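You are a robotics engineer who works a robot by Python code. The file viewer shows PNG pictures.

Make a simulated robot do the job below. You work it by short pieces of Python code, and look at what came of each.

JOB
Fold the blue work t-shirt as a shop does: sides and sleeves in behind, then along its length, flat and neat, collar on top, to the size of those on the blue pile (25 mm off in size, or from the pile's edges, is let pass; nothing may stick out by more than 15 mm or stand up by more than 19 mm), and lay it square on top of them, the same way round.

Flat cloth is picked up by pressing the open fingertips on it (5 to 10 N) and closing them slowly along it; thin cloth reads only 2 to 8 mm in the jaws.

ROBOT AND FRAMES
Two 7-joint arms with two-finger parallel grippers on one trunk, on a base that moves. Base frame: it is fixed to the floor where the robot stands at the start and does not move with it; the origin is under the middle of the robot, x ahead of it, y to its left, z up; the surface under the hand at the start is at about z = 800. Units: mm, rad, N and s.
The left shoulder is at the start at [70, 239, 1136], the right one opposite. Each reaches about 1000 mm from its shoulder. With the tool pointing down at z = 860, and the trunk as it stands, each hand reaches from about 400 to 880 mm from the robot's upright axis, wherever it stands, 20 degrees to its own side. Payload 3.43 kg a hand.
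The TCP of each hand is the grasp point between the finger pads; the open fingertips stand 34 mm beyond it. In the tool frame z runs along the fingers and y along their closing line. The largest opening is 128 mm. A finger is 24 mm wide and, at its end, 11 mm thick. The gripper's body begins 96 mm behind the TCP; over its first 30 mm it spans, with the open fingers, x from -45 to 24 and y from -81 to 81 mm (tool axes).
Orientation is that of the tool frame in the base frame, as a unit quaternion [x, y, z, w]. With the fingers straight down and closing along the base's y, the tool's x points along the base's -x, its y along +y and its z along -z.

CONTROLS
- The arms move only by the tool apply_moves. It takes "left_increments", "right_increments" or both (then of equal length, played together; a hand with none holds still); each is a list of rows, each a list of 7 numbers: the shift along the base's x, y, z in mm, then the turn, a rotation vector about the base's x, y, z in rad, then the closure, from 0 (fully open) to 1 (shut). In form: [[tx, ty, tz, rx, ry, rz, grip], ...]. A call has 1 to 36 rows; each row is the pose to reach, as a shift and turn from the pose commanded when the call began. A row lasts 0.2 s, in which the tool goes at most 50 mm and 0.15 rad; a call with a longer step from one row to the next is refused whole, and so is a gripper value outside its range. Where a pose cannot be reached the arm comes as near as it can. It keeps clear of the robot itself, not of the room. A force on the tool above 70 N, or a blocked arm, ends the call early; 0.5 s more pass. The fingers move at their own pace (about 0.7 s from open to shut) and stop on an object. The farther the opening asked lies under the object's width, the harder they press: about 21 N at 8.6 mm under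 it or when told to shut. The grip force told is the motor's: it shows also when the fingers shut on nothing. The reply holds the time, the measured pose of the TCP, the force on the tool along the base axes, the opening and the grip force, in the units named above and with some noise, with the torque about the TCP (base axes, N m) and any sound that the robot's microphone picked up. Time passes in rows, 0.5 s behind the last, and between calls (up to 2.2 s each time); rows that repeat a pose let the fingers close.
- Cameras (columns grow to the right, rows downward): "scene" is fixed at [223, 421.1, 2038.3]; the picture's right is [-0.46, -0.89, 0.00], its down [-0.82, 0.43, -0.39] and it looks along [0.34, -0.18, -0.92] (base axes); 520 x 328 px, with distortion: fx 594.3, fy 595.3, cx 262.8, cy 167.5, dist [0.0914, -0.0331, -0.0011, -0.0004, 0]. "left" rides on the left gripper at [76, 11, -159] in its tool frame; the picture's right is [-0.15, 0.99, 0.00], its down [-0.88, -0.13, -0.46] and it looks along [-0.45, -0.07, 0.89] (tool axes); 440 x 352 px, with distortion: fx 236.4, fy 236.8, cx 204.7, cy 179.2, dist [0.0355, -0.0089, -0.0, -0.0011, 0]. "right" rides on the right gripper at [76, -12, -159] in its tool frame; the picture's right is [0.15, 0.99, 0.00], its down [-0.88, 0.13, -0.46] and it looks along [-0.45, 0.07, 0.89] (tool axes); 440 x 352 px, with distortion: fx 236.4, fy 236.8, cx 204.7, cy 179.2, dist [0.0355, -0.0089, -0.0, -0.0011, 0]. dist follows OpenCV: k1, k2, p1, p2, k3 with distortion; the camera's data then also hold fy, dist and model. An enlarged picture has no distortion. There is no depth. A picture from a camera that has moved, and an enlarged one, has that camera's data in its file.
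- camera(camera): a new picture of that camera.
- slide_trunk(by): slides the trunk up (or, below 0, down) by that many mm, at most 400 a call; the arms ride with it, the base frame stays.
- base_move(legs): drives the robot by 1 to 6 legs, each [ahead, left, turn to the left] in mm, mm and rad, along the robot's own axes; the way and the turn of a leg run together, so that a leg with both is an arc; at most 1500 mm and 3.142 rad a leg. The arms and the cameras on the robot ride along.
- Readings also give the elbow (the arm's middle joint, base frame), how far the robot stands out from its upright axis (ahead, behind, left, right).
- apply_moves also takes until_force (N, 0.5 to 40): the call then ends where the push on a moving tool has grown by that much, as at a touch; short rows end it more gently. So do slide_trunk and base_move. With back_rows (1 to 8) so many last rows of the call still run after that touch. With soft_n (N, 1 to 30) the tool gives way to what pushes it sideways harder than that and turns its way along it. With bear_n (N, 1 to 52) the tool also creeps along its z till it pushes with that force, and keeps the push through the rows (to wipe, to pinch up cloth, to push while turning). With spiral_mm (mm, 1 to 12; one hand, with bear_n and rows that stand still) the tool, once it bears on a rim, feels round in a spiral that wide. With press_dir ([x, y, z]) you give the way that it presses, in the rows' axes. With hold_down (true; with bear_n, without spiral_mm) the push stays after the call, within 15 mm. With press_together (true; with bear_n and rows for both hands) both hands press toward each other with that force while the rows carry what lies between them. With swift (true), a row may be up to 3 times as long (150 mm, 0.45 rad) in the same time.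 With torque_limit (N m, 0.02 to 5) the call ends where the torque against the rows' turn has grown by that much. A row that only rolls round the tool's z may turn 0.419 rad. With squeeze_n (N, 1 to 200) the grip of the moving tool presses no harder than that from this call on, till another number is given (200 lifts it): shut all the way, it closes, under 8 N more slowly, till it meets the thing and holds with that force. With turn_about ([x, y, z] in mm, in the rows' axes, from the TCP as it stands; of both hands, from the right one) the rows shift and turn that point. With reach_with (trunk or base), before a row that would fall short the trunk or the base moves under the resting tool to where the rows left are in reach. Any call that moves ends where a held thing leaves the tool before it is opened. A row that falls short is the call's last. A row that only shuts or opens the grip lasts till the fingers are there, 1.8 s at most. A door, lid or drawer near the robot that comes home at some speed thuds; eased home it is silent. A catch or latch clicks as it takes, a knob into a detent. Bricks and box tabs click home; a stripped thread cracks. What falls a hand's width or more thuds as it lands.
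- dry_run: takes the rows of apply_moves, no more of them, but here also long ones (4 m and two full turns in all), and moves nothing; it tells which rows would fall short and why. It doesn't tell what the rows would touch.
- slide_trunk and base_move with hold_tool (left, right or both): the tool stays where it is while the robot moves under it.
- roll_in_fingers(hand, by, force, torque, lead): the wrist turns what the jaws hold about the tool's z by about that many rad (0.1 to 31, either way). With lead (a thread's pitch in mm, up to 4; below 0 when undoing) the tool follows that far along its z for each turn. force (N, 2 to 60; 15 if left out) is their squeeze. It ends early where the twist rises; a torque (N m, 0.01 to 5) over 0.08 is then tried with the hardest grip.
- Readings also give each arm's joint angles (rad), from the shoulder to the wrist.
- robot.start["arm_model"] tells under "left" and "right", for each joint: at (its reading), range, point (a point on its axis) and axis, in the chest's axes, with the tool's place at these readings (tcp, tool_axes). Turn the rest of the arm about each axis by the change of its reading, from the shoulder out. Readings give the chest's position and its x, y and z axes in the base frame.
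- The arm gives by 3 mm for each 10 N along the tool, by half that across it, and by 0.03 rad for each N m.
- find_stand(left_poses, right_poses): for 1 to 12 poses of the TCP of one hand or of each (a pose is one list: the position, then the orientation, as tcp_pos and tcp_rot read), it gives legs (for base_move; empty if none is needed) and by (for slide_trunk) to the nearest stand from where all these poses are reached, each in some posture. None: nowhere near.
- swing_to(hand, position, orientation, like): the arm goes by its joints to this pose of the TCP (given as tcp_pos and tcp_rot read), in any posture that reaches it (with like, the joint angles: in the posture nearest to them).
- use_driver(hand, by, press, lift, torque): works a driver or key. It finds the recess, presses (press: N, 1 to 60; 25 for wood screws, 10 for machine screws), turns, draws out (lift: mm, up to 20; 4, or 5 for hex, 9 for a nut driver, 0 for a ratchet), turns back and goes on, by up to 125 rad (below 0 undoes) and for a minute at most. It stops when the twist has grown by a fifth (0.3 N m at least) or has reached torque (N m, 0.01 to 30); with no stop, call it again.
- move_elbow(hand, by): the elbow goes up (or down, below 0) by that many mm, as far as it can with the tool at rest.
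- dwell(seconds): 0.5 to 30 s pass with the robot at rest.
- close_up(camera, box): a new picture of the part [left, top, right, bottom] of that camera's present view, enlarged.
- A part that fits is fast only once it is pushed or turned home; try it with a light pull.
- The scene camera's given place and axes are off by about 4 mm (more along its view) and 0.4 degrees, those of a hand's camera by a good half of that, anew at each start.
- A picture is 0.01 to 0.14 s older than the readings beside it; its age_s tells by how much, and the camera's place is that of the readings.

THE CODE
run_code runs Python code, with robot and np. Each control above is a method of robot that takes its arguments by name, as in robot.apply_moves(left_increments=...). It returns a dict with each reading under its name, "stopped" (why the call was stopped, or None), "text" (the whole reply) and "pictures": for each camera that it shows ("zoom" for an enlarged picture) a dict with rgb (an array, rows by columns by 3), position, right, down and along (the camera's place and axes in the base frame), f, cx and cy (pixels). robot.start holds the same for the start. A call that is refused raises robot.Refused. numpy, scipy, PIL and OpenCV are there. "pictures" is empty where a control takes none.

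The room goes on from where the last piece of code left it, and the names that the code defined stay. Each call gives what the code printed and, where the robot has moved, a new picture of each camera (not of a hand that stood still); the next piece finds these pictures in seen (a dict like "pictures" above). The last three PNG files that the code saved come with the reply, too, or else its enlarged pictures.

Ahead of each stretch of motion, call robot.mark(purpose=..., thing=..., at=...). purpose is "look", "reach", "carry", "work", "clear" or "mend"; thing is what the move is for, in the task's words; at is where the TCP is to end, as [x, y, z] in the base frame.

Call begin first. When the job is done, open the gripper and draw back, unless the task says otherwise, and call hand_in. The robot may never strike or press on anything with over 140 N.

Request:
begin()

```text
The code runs in /workdir/runs/start0.
time: 0.0
left_tcp_pos: [513.8, 450.3, 1100.2]
left_tcp_rot: [0.0, 1.0, -0.001, -0.001]
left_ft_force: [0.0, 0.0, 0.0]
left_ft_torque: [0.0, 0.0, 0.0]
left_opening: 128.0
left_gripper_force: 0.0
left_joint angles: [2.407, 1.131, -2.115, 1.815, -1.197, 1.714, -2.525]
left_elbow: [222.0, 615.0, 1279.0]
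right_tcp_pos: [361.1, -25.6, 1114.2]
right_tcp_rot: [0.0, 1.0, -0.001, -0.002]
right_ft_force: [0.0, 0.0, 0.0]
right_ft_torque: [0.0, 0.0, 0.0]
right_opening: 128.0
right_gripper_force: 0.2
right_joint angles: [1.95, 0.328, -1.278, 2.189, -1.035, 1.679, -1.197]
right_elbow: [453.0, -348.0, 1298.0]
trunk travel left (down, up): [-616.0, 324.0]
robot x, y, heading: [4.6, 2.2, -0.0]
stands out: [570.0, 300.0, 700.0, 420.0]
chest position: [3.9, 1.8, 1135.4]
chest axes: [[1.0, 0.0001, -0.0034], [-0.0001, 1.0, -0.0015], [0.0034, 0.0015, 1.0]]
at 0 s; pictures: scene, right, left
```

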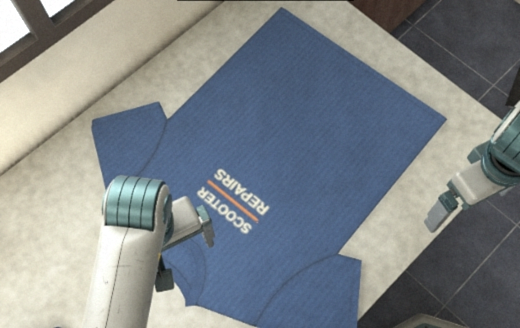

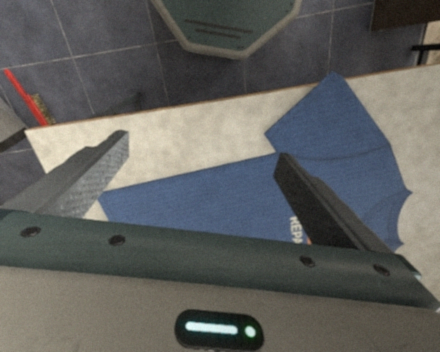

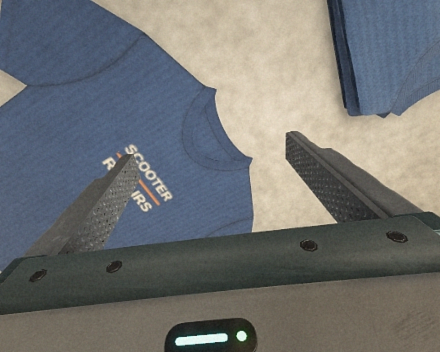

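```python
import numpy as np, cv2
from PIL import Image
print(robot.start.keys())
for k,v in robot.start['pictures'].items():
    print(k,{a:(b if a!='rgb' else b.shape) for a,b in v.items()})
    Image.fromarray(v['rgb']).resize((v['rgb'].shape[1]*3,v['rgb'].shape[0]*3),Image.LANCZOS).save(f'start_{k}.png')
print(robot.start['arm_model'])
```

```text
dict_keys(['stopped', 'text', 'time', 'left_tcp_pos', 'left_tcp_rot', 'left_ft_force', 'left_ft_torque', 'left_opening', 'left_gripper_force', 'left_joint angles', 'left_elbow', 'right_tcp_pos', 'right_tcp_rot', 'right_ft_force', 'right_ft_torque', 'right_opening', 'right_gripper_force', 'right_joint angles', 'right_elbow', 'trunk travel left (down, up)', 'robot x, y, heading', 'stands out', 'chest position', 'chest axes', 'pictures', 'arm_model'])
scene {'position': array([ 223. ,  421.1, 2038.3]), 'right': array([-0.464 , -0.8858,  0.    ]), 'down': array([-0.8164,  0.4277, -0.388 ]), 'along': array([ 0.3437, -0.1801, -0.9216]), 'f': 594.3, 'cx': 262.8, 'cy': 167.5, 'fy': 595.3, 'dist': array([ 0.0914, -0.0331, -0.0011, -0.0004,  0.    ]), 'model': 'radial', 'age_s': 0.084, 'rgb': (328, 520, 3)}
right {'position': array([ 284.9,  -37.8, 1273.1]), 'right': array([-1.481e-01,  9.890e-01, -3.000e-04]), 'down': array([0.8821, 0.1323, 0.4522]), 'along': array([ 0.4473,  0.0667, -0.8919]), 'f': 236.4, 'cx': 204.7, 'cy': 179.2, 'fy': 236.8, 'dist': array([ 0.0355, -0.0089, -0.    , -0.0011,  0.    ]), 'model': 'radial', 'age_s': 0.014, 'rgb': (352, 440, 3)}
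left {'position': array([ 438. ,  461.7, 1260.5]), 'right': array([ 0.1447,  0.9895, -0.0015]), 'down': array([ 0.8817, -0.1283,  0.4539]), 'along': array([ 0.4489, -0.067 , -0.8911]), 'f': 236.4, 'cx': 204.7, 'cy': 179.2, 'fy': 236.8, 'dist': array([ 0.0355, -0.0089, -0.    , -0.0011,  0.    ]), 'model': 'radial', 'age_s': 0.032, 'rgb': (352, 440, 3)}
{'left': {'at': [2.40716, 1.13115, -2.11499, 1.81479, -1.19817, 1.71461, -2.52497], 'range': [[-1.15192, 2.96706], [-0.40143, 2.56563], [-2.56563, 2.56563], [0.03491, 2.51327], [-2.86234, 2.86234], [-2.00713, 2.00713], [-3.00197, 3.00197]], 'point': [[66.1, 161.5, 0.8], [66.1, 237.7, 1.0], [102.6, 353.9, 41.9], [217.3, 613.2, 144.8], [320.3, 577.4, 172.5], [505.0, 446.4, 206.0], [505.3, 446.5, 151.0]], 'axis': [[0.0, -1.0, -0.0015], [-0.7445, -0.001, 0.6677], [-0.2842, -0.9044, -0.3183], [0.3242, 0.2218, -0.9196], [-0.8069, 0.5722, -0.1465], [0.5779, 0.8161, 0.0046], [-0.0052, -0.002, 1.0]], 'slides': [False, False, False, False, False, False, False], 'tcp': [506.2, 446.9, -30.0], 'tool_axes': [[-1.0, -0.0004, -0.0052], [-0.0004, 1.0, 0.002], [0.0052, 0.002, -1.0]]}, 'right': {'at': [1.94971, 0.32725, -1.27723, 2.18794, -1.03585, 1.6797, -1.19695], 'range': [[-1.15192, 2.96706], [-0.40143, 2.56563], [-2.56563, 2.56563], [0.03491, 2.51327], [-2.86234, 2.86234], [-2.00713, 2.00713], [-3.00197, 3.00197]], 'point': [[66.1, -165.0, 0.3], [66.1, -241.2, 0.2], [179.0, -282.6, 45.6], [448.2, -349.6, 163.9], [435.8, -241.4, 192.4], [352.6, -29.7, 217.4], [352.8, -29.5, 162.4]], 'axis': [[0.0, -1.0, -0.0015], [0.3732, 0.0014, -0.9278], [0.8785, -0.322, 0.3529], [-0.4435, -0.2753, 0.853], [-0.3637, 0.9251, 0.1095], [-0.9308, -0.3654, -0.0042], [0.0036, 0.0022, -1.0]], 'slides': [False, False, False, False, False, False, False], 'tcp':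 [353.4, -29.1, -18.6], 'tool_axes': [[-1.0, -0.0003, -0.0036], [-0.0003, 1.0, 0.0022], [0.0036, 0.0022, -1.0]]}}
at 0 s; pictures: start_scene.png, start_right.png, start_left.png
```

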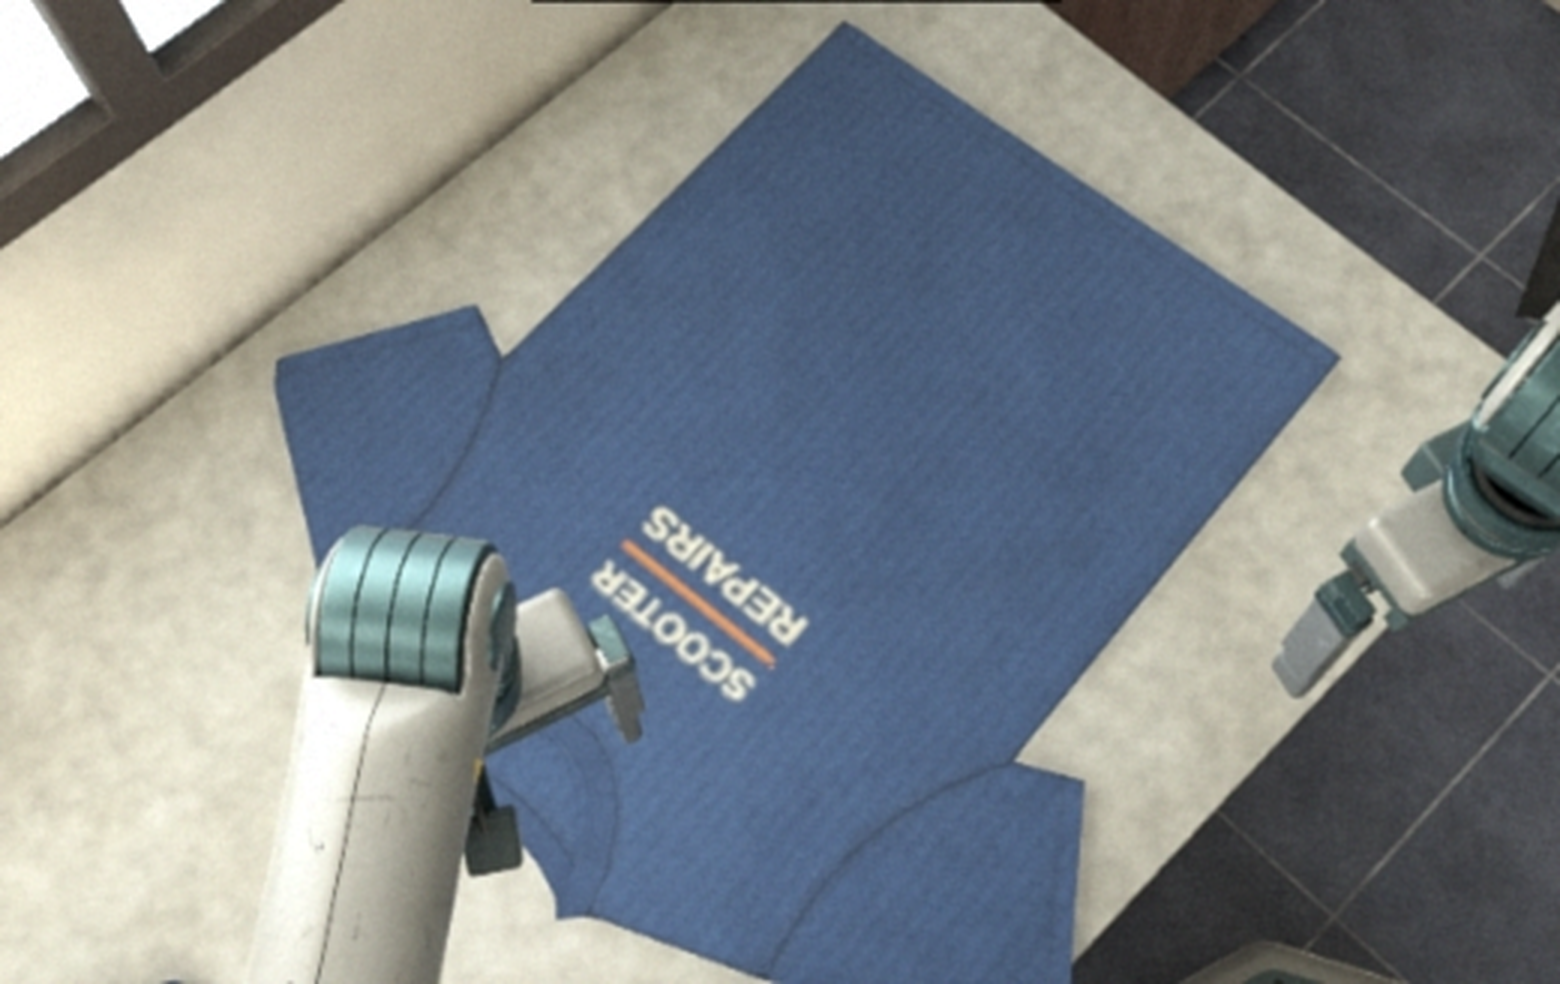

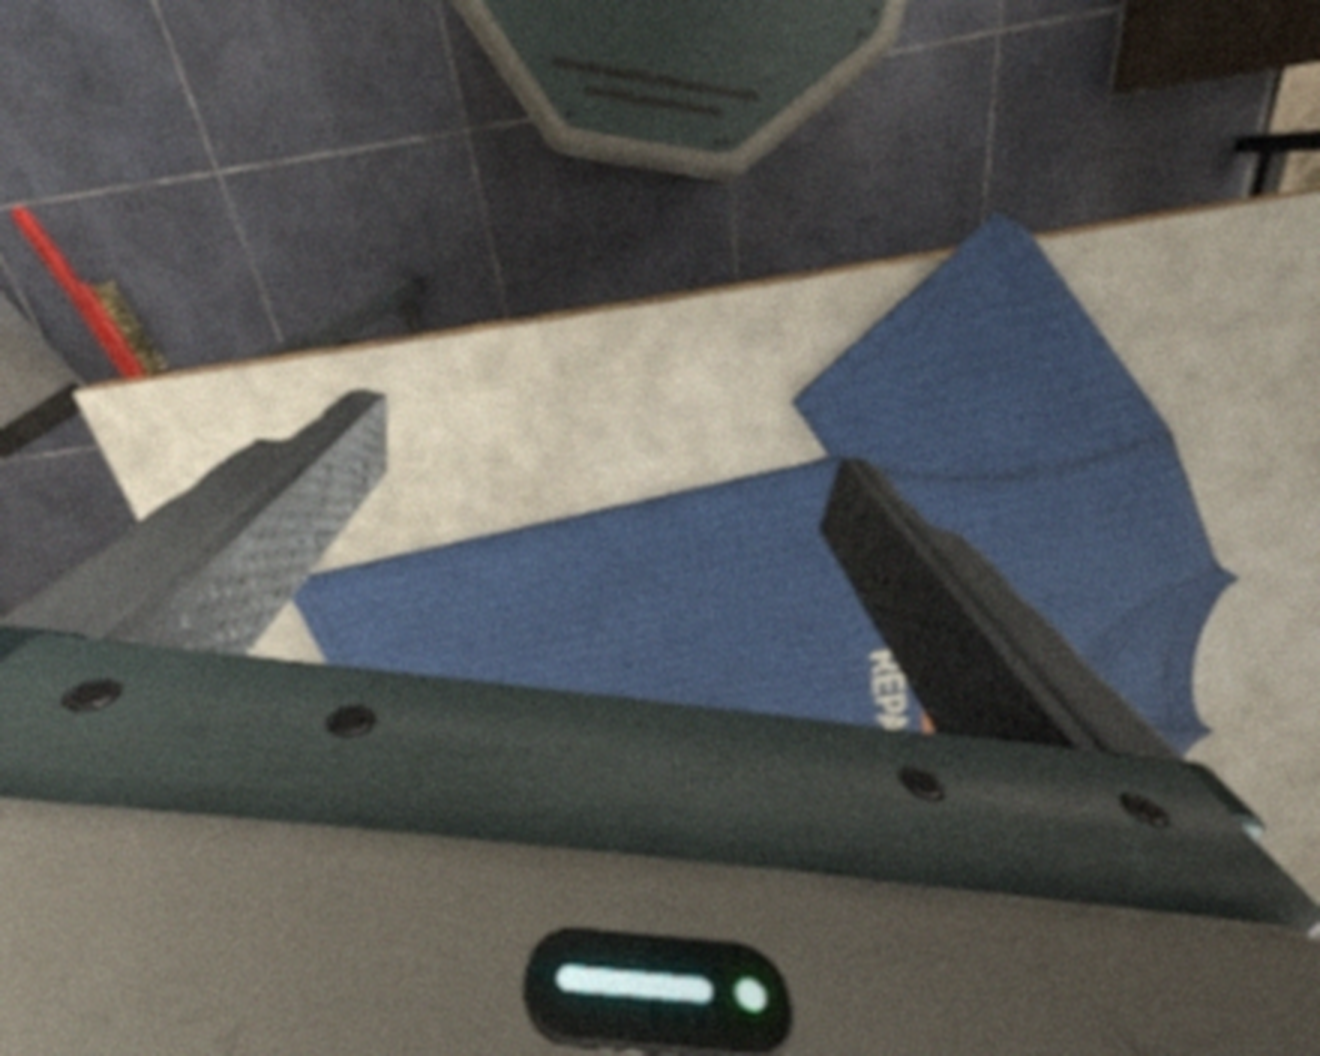

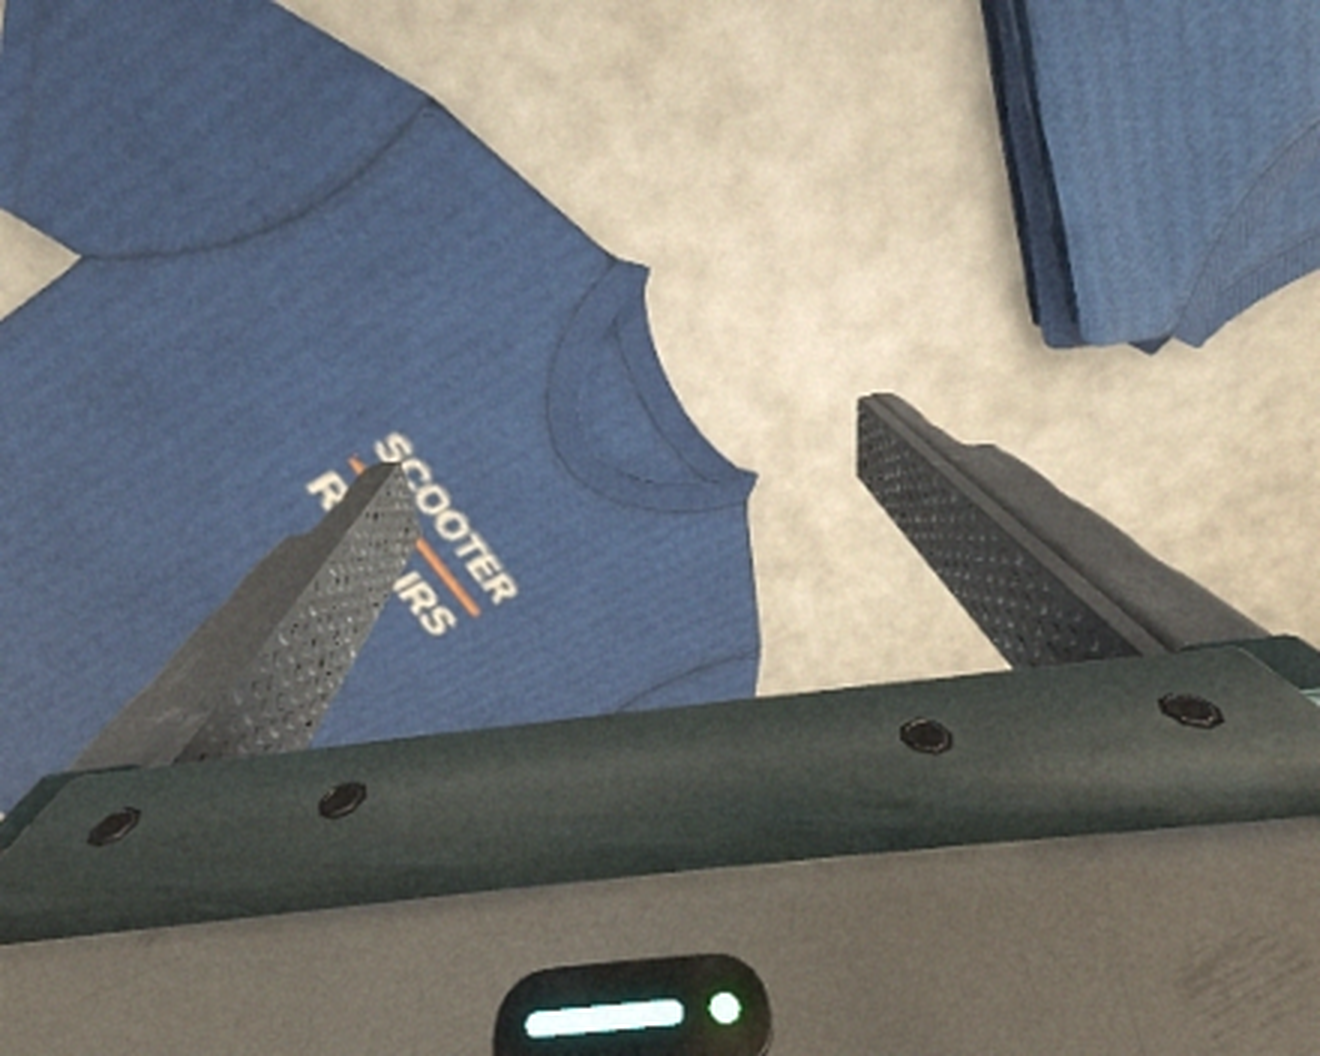

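```python
def proj(cam,P):
    P=np.asarray(P,float); d=P-cam['position']
    x=d@cam['right']; y=d@cam['down']; z=d@cam['along']
    x=x/z;y=y/z
    k=cam.get('dist',None)
    if k is not None and len(k):
        r2=x*x+y*y; f=1+k[0]*r2+k[1]*r2**2+k[4]*r2**3
        x,y=x*f+2*k[2]*x*y+k[3]*(r2+2*x*x), y*f+k[2]*(r2+2*y*y)+2*k[3]*x*y
    u=cam['f']*x+cam['cx']; v=cam.get('fy',cam['f'])*y+cam['cy']
    return np.stack([u,v],-1),z
def ray(cam,u,v):
    K=np.array([[cam['f'],0,cam['cx']],[0,cam.get('fy',cam['f']),cam['cy']],[0,0,1.]])
    k=cam.get('dist',None)
    if k is None or not len(k): k=np.zeros(5)
    p=cv2.undistortPoints(np.array([[[u,v]]],float),K,np.array(k,float))[0,0]
    d=p[0]*cam['right']+p[1]*cam['down']+cam['along']
    return d/np.linalg.norm(d)
def hit(cam,u,v,z=800):
    d=ray(cam,u,v); t=(z-cam['position'][2])/d[2]
    return cam['position']+t*d
def ortho(cam,z=800,xr=(250,1150),yr=(-450,950),s=1.0,grid=100):
    # image: up=+x, left=+y
    xs=np.arange(xr[1],xr[0],-1/s); ys=np.arange(yr[1],yr[0],-1/s)
    Y,X=np.meshgrid(ys,xs)
    P=np.stack([X,Y,np.full_like(X,z)],-1)
    uv,zz=proj(cam,P)
    d=P-cam['position']; r=np.hypot(d@cam['right'],d@cam['down'])/np.maximum(zz,1e-3)
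    uv[(zz<=0)|(r>1.45)]=-100
    im=cv2.remap(cam['rgb'],uv[...,0].astype(np.float32),uv[...,1].astype(np.float32),cv2.INTER_CUBIC)
    im=np.ascontiguousarray(im)
    if grid:
        ov=im.copy()
        for x in range(int(np.ceil(xr[0]/grid)*grid),int(xr[1]),grid):
            r=int(round((xr[1]-x)*s)); cv2.line(ov,(0,r),(im.shape[1],r),(255,255,0),1); cv2.putText(im,str(x),(2,r-2),0,0.45,(255,0,0),1);cv2.putText(ov,str(x),(2,r-2),0,0.45,(255,0,0),1)
        for y in range(int(np.ceil(yr[0]/grid)*grid),int(yr[1]),grid):
            c=int(round((yr[1]-y)*s)); cv2.line(ov,(c,0),(c,im.shape[0]),(255,255,0),1); cv2.putText(im,str(y),(c+2,12),0,0.45,(255,0,0),1);cv2.putText(ov,str(y),(c+2,12),0,0.45,(255,0,0),1)
        im=cv2.addWeighted(im,0.7,ov,0.3,0)
    return im
def save(im,n): Image.fromarray(im).save(n)
S0=robot.start['pictures']
for k in S0: save(ortho(S0[k]),f'o_{k}.png')
```

```text
at 0 s; pictures: o_scene.png, o_right.png, o_left.png
```

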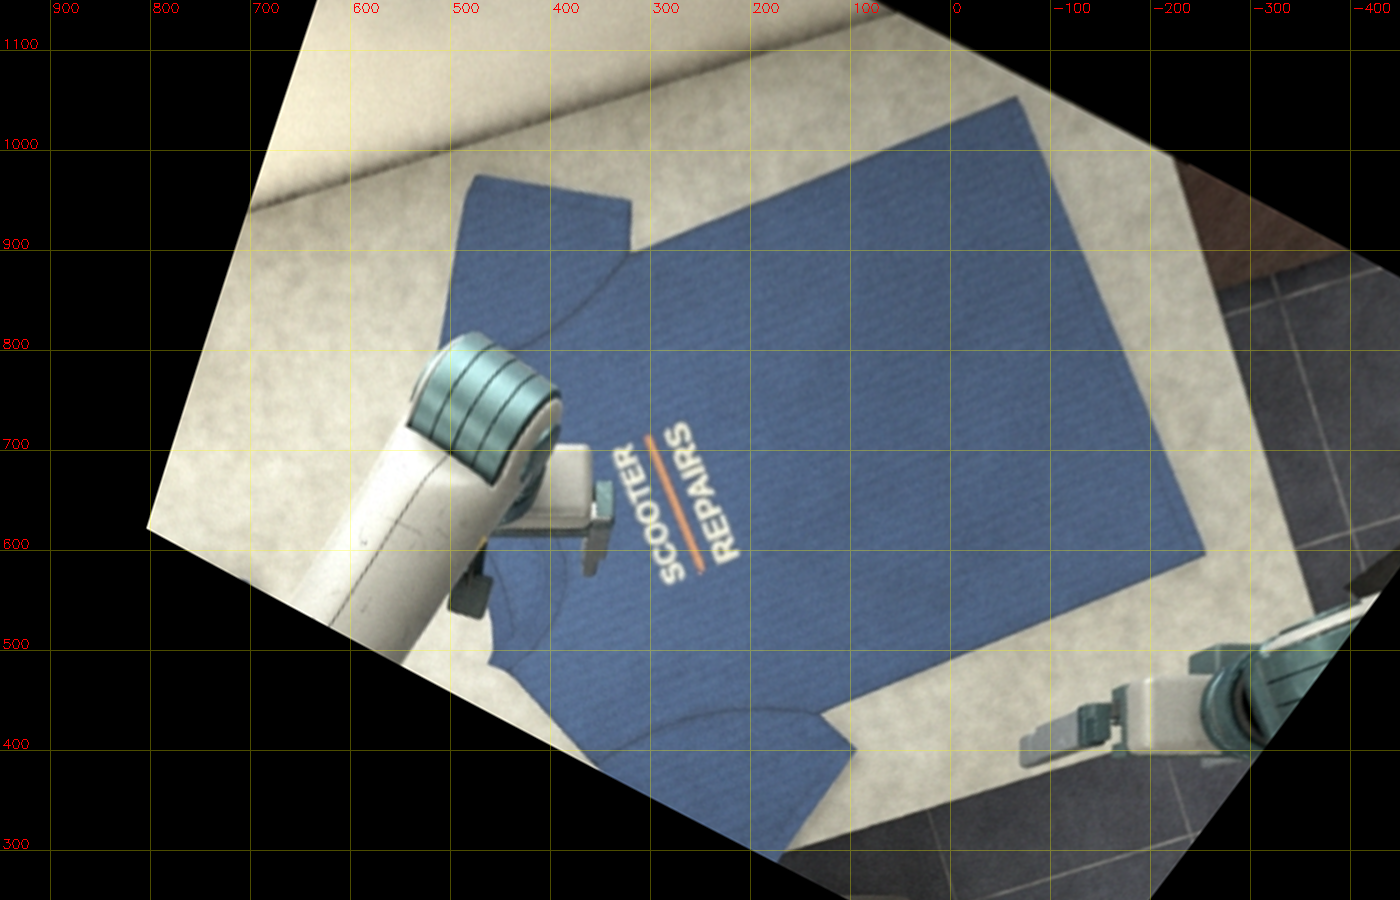

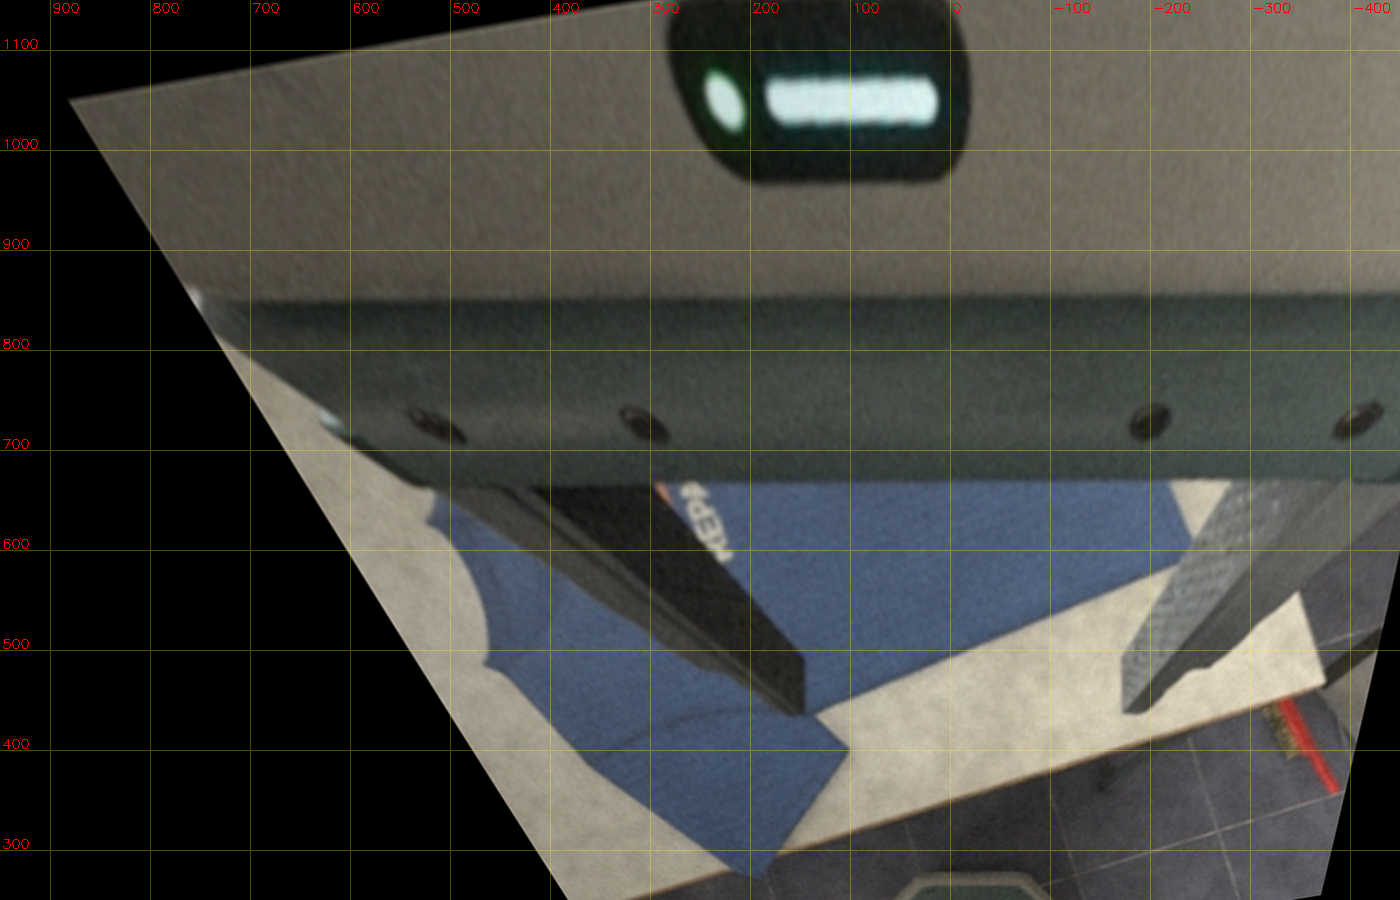

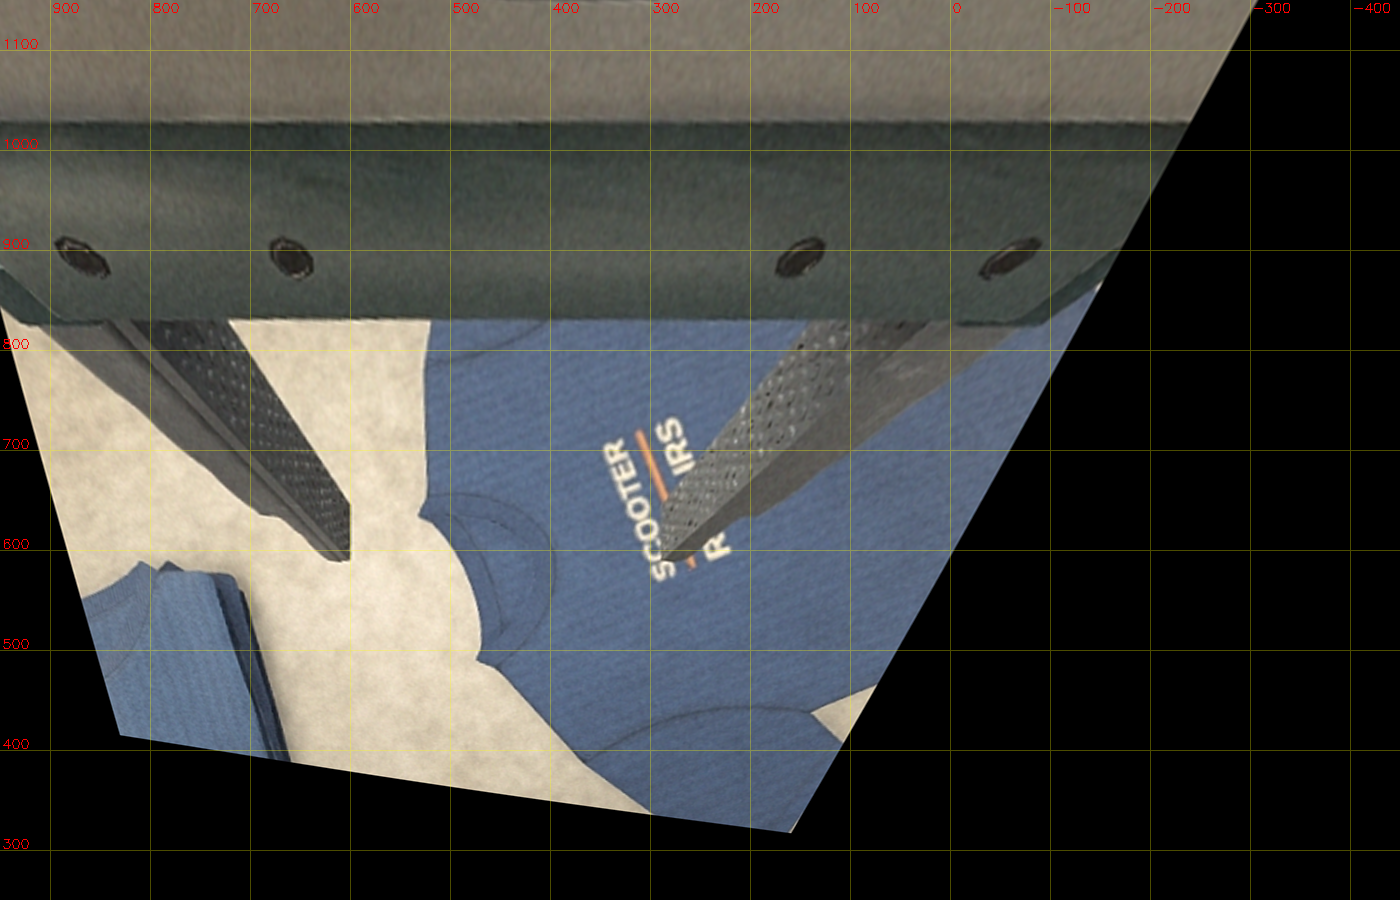

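```python
r=robot.close_up(camera='left',box=[160,70,280,190]); save(r['pictures']['zoom']['rgb'],'z1.png'); print(r['pictures']['zoom']['rgb'].shape)
r=robot.close_up(camera='left',box=[310,0,440,130]); save(r['pictures']['zoom']['rgb'],'z2.png')
r=robot.close_up(camera='scene',box=[120,190,300,328]); save(r['pictures']['zoom']['rgb'],'z3.png')
print(r['text'])
```

```text
(351, 440, 3)
2.39 times; it has an f, cx and cy of its own
at 0 s; pictures: z1.png, z2.png, z3.png
```

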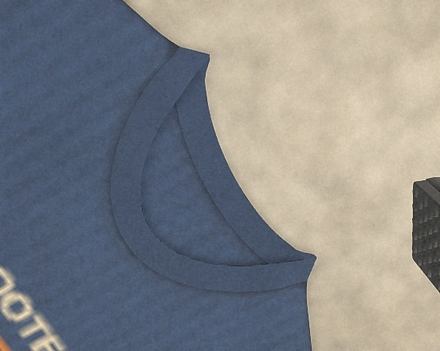

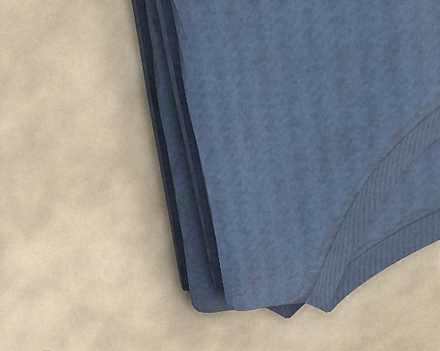

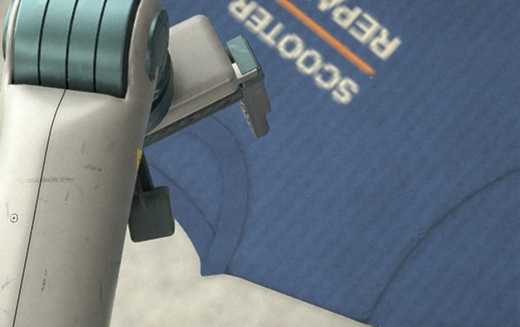

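```python
r=robot.close_up(camera='right',box=[320,0,440,96]); z=r['pictures']['zoom']; save(cv2.resize((255*(z['rgb']/255.)**0.6).astype(np.uint8),None,fx=2,fy=2),'z1.png')
r=robot.close_up(camera='right',box=[0,20,180,164]); z=r['pictures']['zoom']; save(cv2.resize((255*(z['rgb']/255.)**0.6).astype(np.uint8),None,fx=2,fy=2),'z2.png')
save(ortho(S0['right'],z=0,xr=(-200,900),yr=(-900,1200),s=0.6),'z3.png')
```

```text
at 0 s; pictures: z1.png, z2.png, z3.png
```

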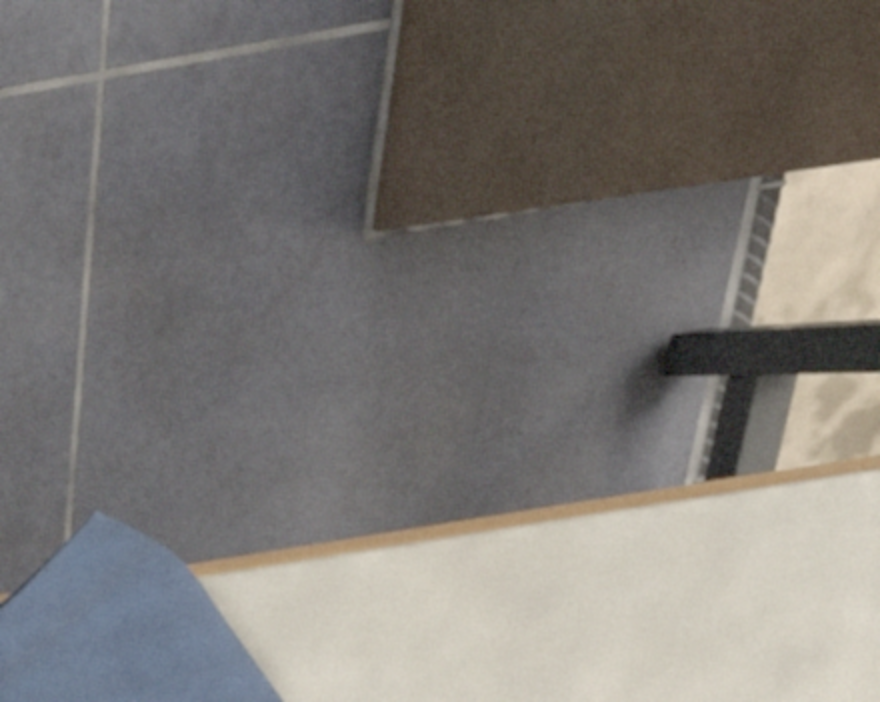

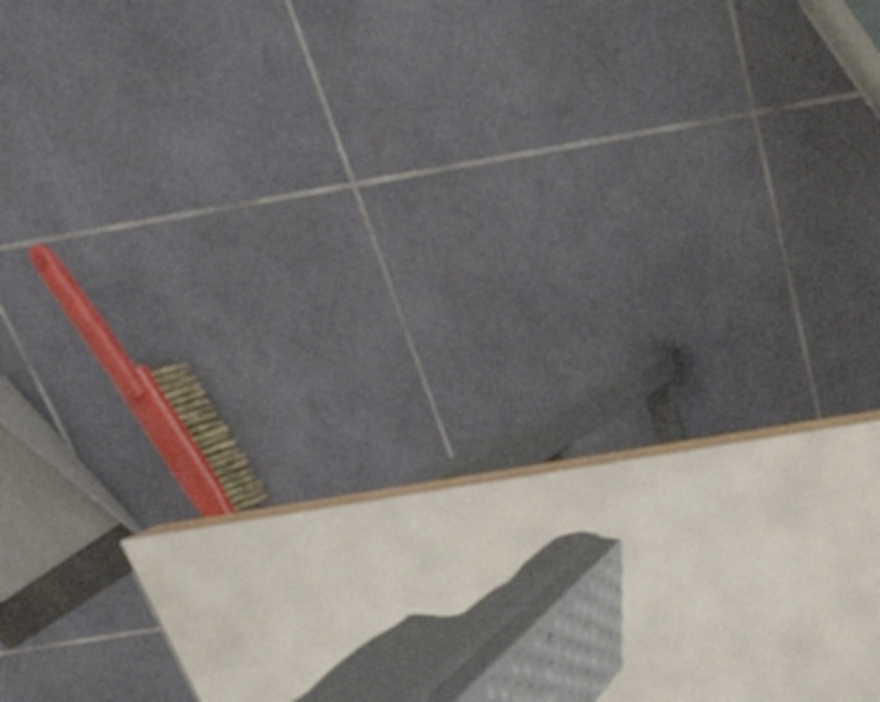

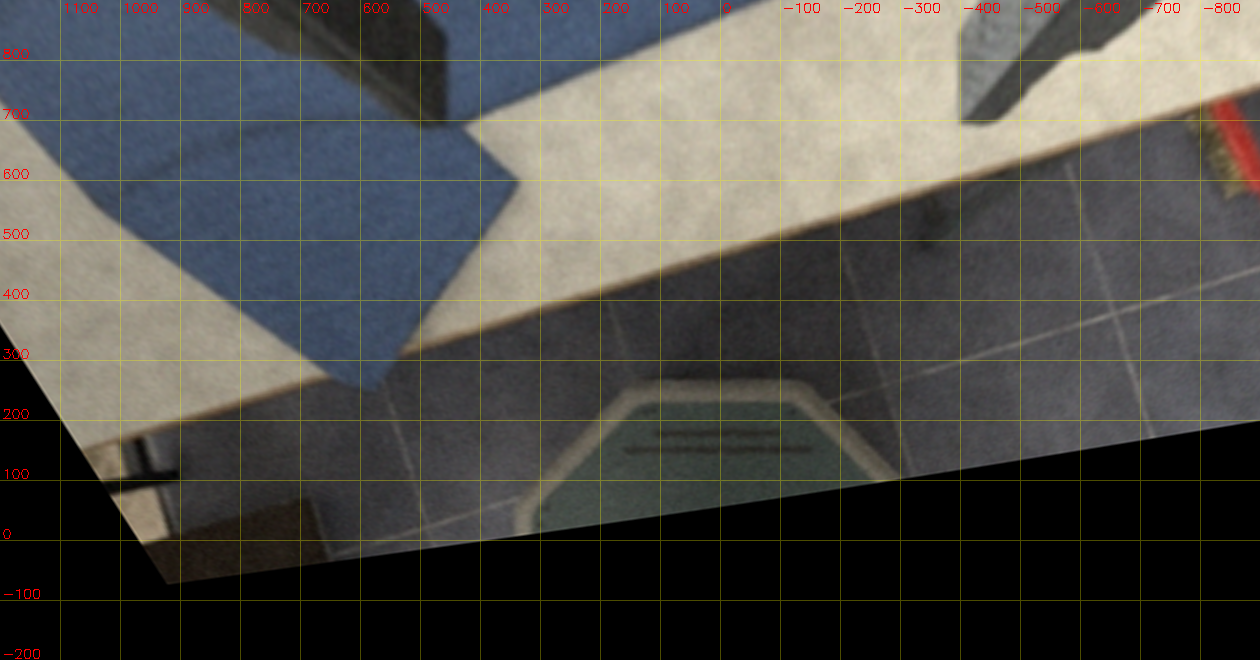

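```python
from scipy.spatial.transform import Rotation as Rot, Slerp
TH=np.radians(17.0)
U=np.array([np.cos(TH),np.sin(TH),0]); V=np.array([-np.sin(TH),np.cos(TH),0]); Z=np.array([0,0,1.])
def W(u,v,z): return u*U+v*V+z*Z
def T(p): p=np.asarray(p,float); return np.array([p@U,p@V,p[2]])
R0=Rot.from_quat([0,1,0,0])
def ori(yaw,tu=0,tv=0):
    # yaw (deg) relative to the table frame; tu/tv: fingers lean toward +u / +v (deg)
    r=Rot.from_rotvec(Z*(TH+np.radians(yaw)))*R0
    return Rot.from_rotvec(np.radians(tv)*U-np.radians(tu)*V)*r
last=robot.start
grip={'left':0.,'right':0.}
def pose(h): return np.array(last[h+'_tcp_pos'],float),Rot.from_quat(last[h+'_tcp_rot'])
def show(r):
    for h in('left','right'):
        print(h,'uvz',T(r[h+'_tcp_pos']).round(1),'F',np.round(T(r[h+'_ft_force']),1),'open',r[h+'_opening'],'gf',r[h+'_gripper_force'],'elbow',T(r[h+'_elbow']).round(),'q',np.round(r[h+'_joint angles'],2))
    print('t',r['time'],'stopped',r['stopped'],'base',r.get('robot x, y, heading'),'chest z',r.get('chest position',[0,0,0])[2])
def rows_from(h,poses):
    p0,r0=pose(h)
    return [[*map(float,p-p0),*map(float,(r*r0.inv()).as_rotvec()),float(g)] for p,r,g in poses]
def line(h,p,r,g,n,ease=True):
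    p0,r0=pose(h); g0=grip[h]; sl=Slerp([0,1],Rot.concatenate([r0,r])); out=[]
    for i in range(1,n+1):
        t=i/n; s=(0.5*t+0.5*(3*t*t-2*t**3)) if ease else t
        out.append((p0+(p-p0)*s,sl(s),g0+(g-g0)*s))
    return out
def go(L=None,R=None,dry=False,**kw):
    global last
    a={}
    if L is not None: a['left_increments']=rows_from('left',L)
    if R is not None: a['right_increments']=rows_from('right',R)
    if dry:
        r=robot.dry_run(**a); print(r['text']); return r
    r=robot.apply_moves(**a,**kw); last=r
    if L is not None: grip['left']=L[-1][2]
    if R is not None: grip['right']=R[-1][2]
    show(r); return r
def orthoT(cam,z=800,ur=(300,1150),vr=(-550,900),s=1.0,grid=100):
    c=dict(cam)
    for k in('position','right','down','along'): c[k]=T(cam[k])
    return ortho(c,z,ur,vr,s,grid)
def hitT(cam,u,v,z=800): return T(hit(cam,u,v,z))
p,r=pose('left'); print(T(p))
rl=ori(90,0,30)
wrist=W(590,310,1345)
pl=wrist+rl.apply([0,0,236])
L=line('left',pl,rl,0,17)
print(T(pl))
go(L=L,dry=True)
```

```text
[ 623.00436225  280.40344972 1100.2       ]
[ 590.          428.         1140.61800471]
every row is in reach
at 0 s; pictures: scene
```

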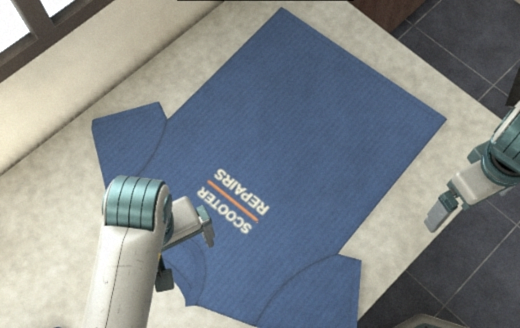

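```python
robot.mark(purpose='look',thing='blue pile',at=pl.tolist())
r=go(L=L)
c=robot.camera(camera='left')['pictures']['left']; P1=c
save(cv2.resize(c['rgb'],None,fx=3,fy=3,interpolation=cv2.INTER_CUBIC),'a.png')
save(orthoT(c,z=800,ur=(150,1150),vr=(300,1100)),'b.png')
print(T(c['position']),T(c['along']))
```

```text
left uvz [ 588.4  427.5 1142.1] F [ 0.8 -0.8 -1.2] open 128.0 gf 0.1 elbow [ 342.  542. 1313.] q [ 2.76  1.13 -2.5   1.89 -1.49  2.02 -0.82]
right uvz [ 337.6 -130.3 1114.1] F [ 0.2 -0.2 -0.1] open 128.0 gf 0.0 elbow [ 331. -465. 1298.] q [ 1.95  0.33 -1.28  2.19 -1.03  1.68 -1.2 ]
t 4.7 stopped None base [4.6, 2.2, -0.0] chest z 1135.7
[ 577.61767245  281.41754472 1242.7       ] [ 0.06500904  0.83581431 -0.545     ]
at 5 s; pictures: scene, left, a.png, b.png
```

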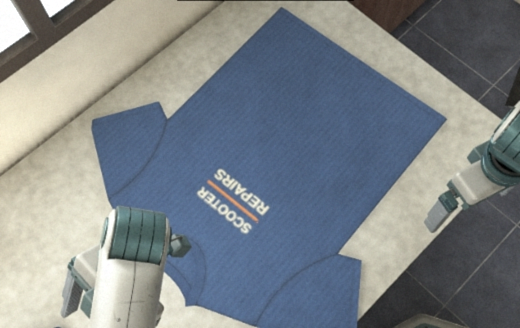

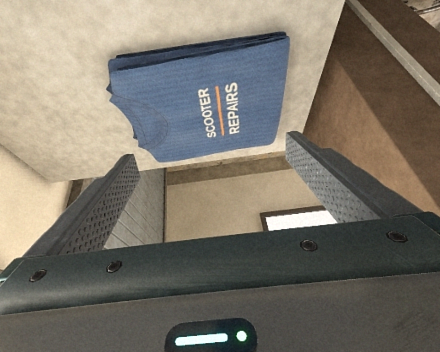

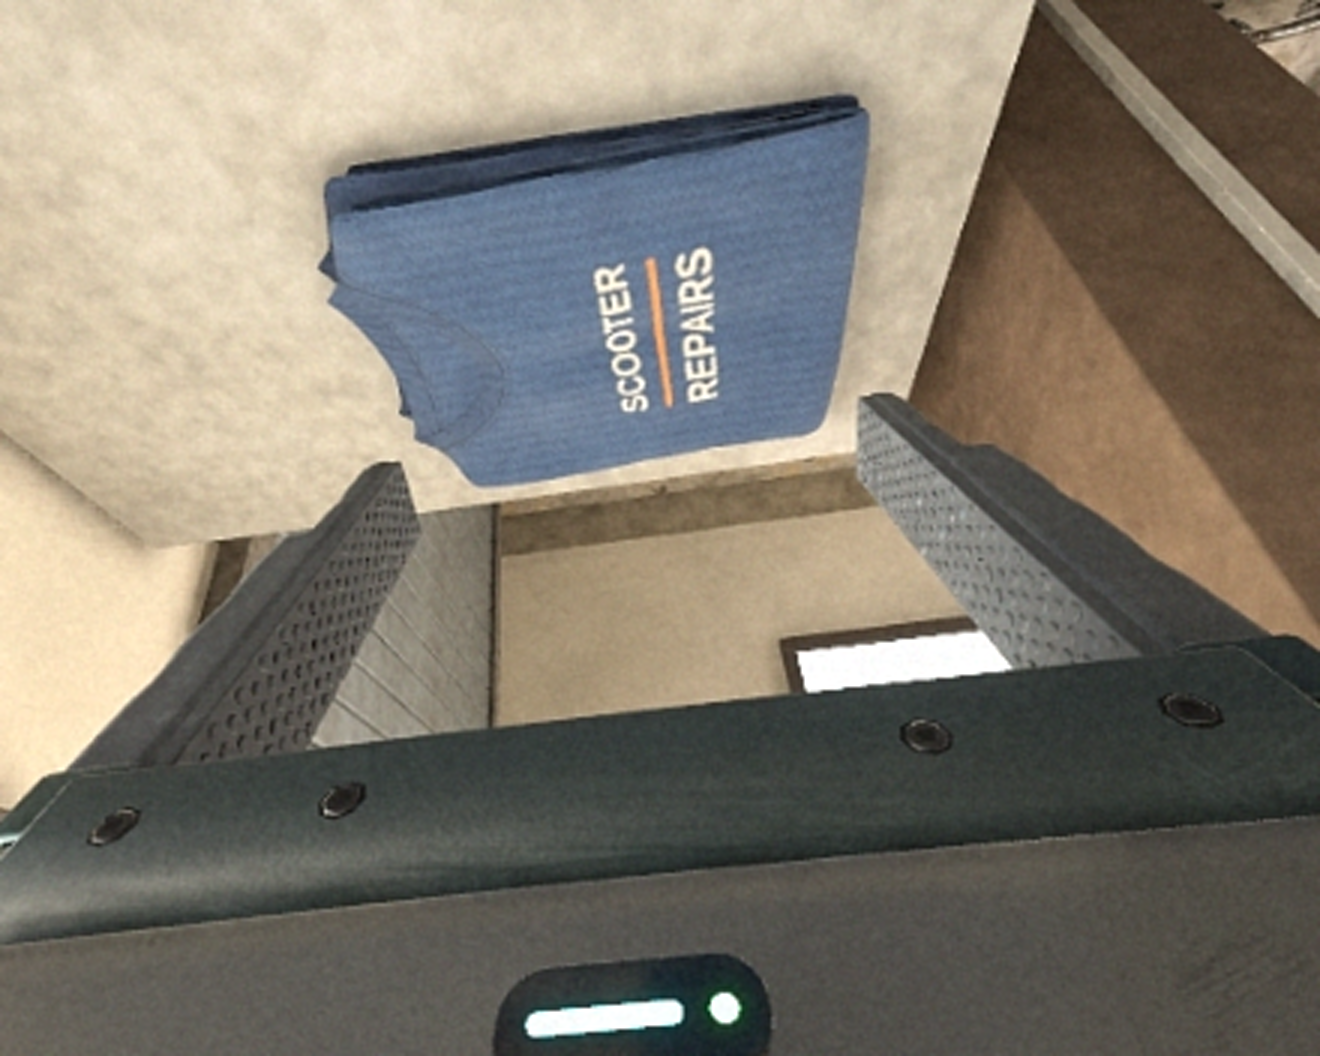

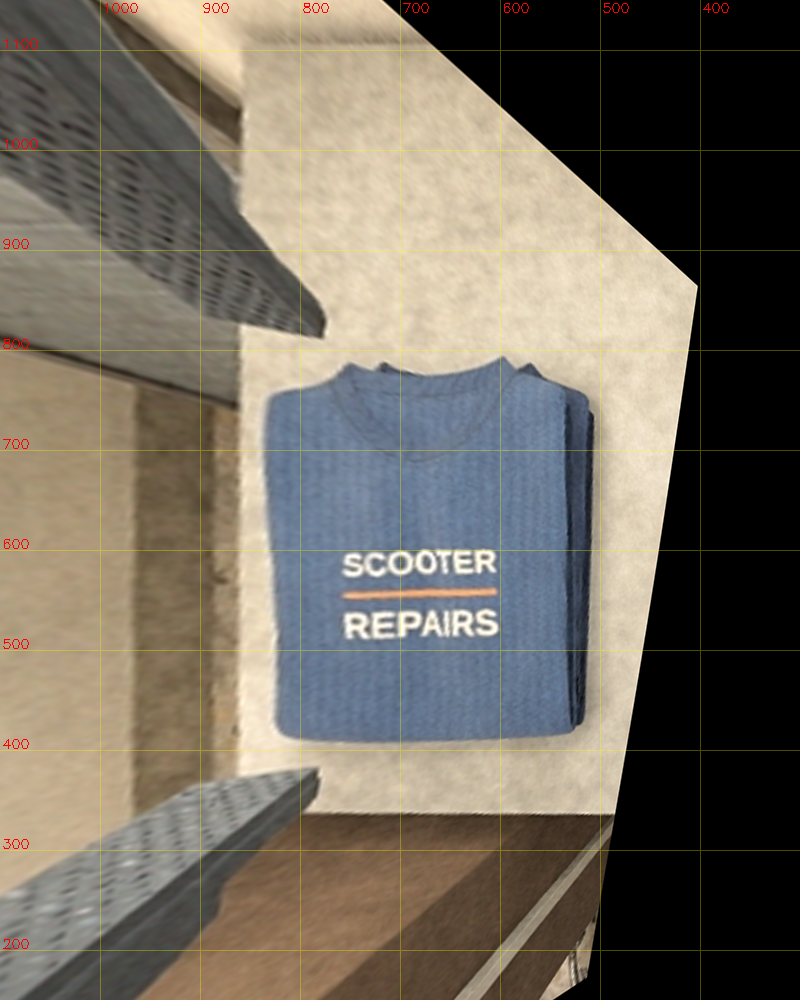

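```python
zs=[]
for i,b in enumerate([[95,20,305,188],[95,40,185,112],[220,15,310,87]]):
    z=robot.close_up(camera='left',box=b)['pictures']['zoom']; zs.append(z)
    save(cv2.resize(z['rgb'],None,fx=3,fy=3,interpolation=cv2.INTER_CUBIC),f'z{i}.png')
PZ=zs
# cabinet edge
for uv in [(348,2),(439,98)]:
    d=T(ray(P1,*uv)); o=T(P1['position']); t=(270-o[0])/d[0]; print(o+t*d)
```

```text
[270.         539.7439848  694.47720384]
[270.         538.05234204 997.6151778 ]
at 5 s; pictures: z0.png, z1.png, z2.png
```

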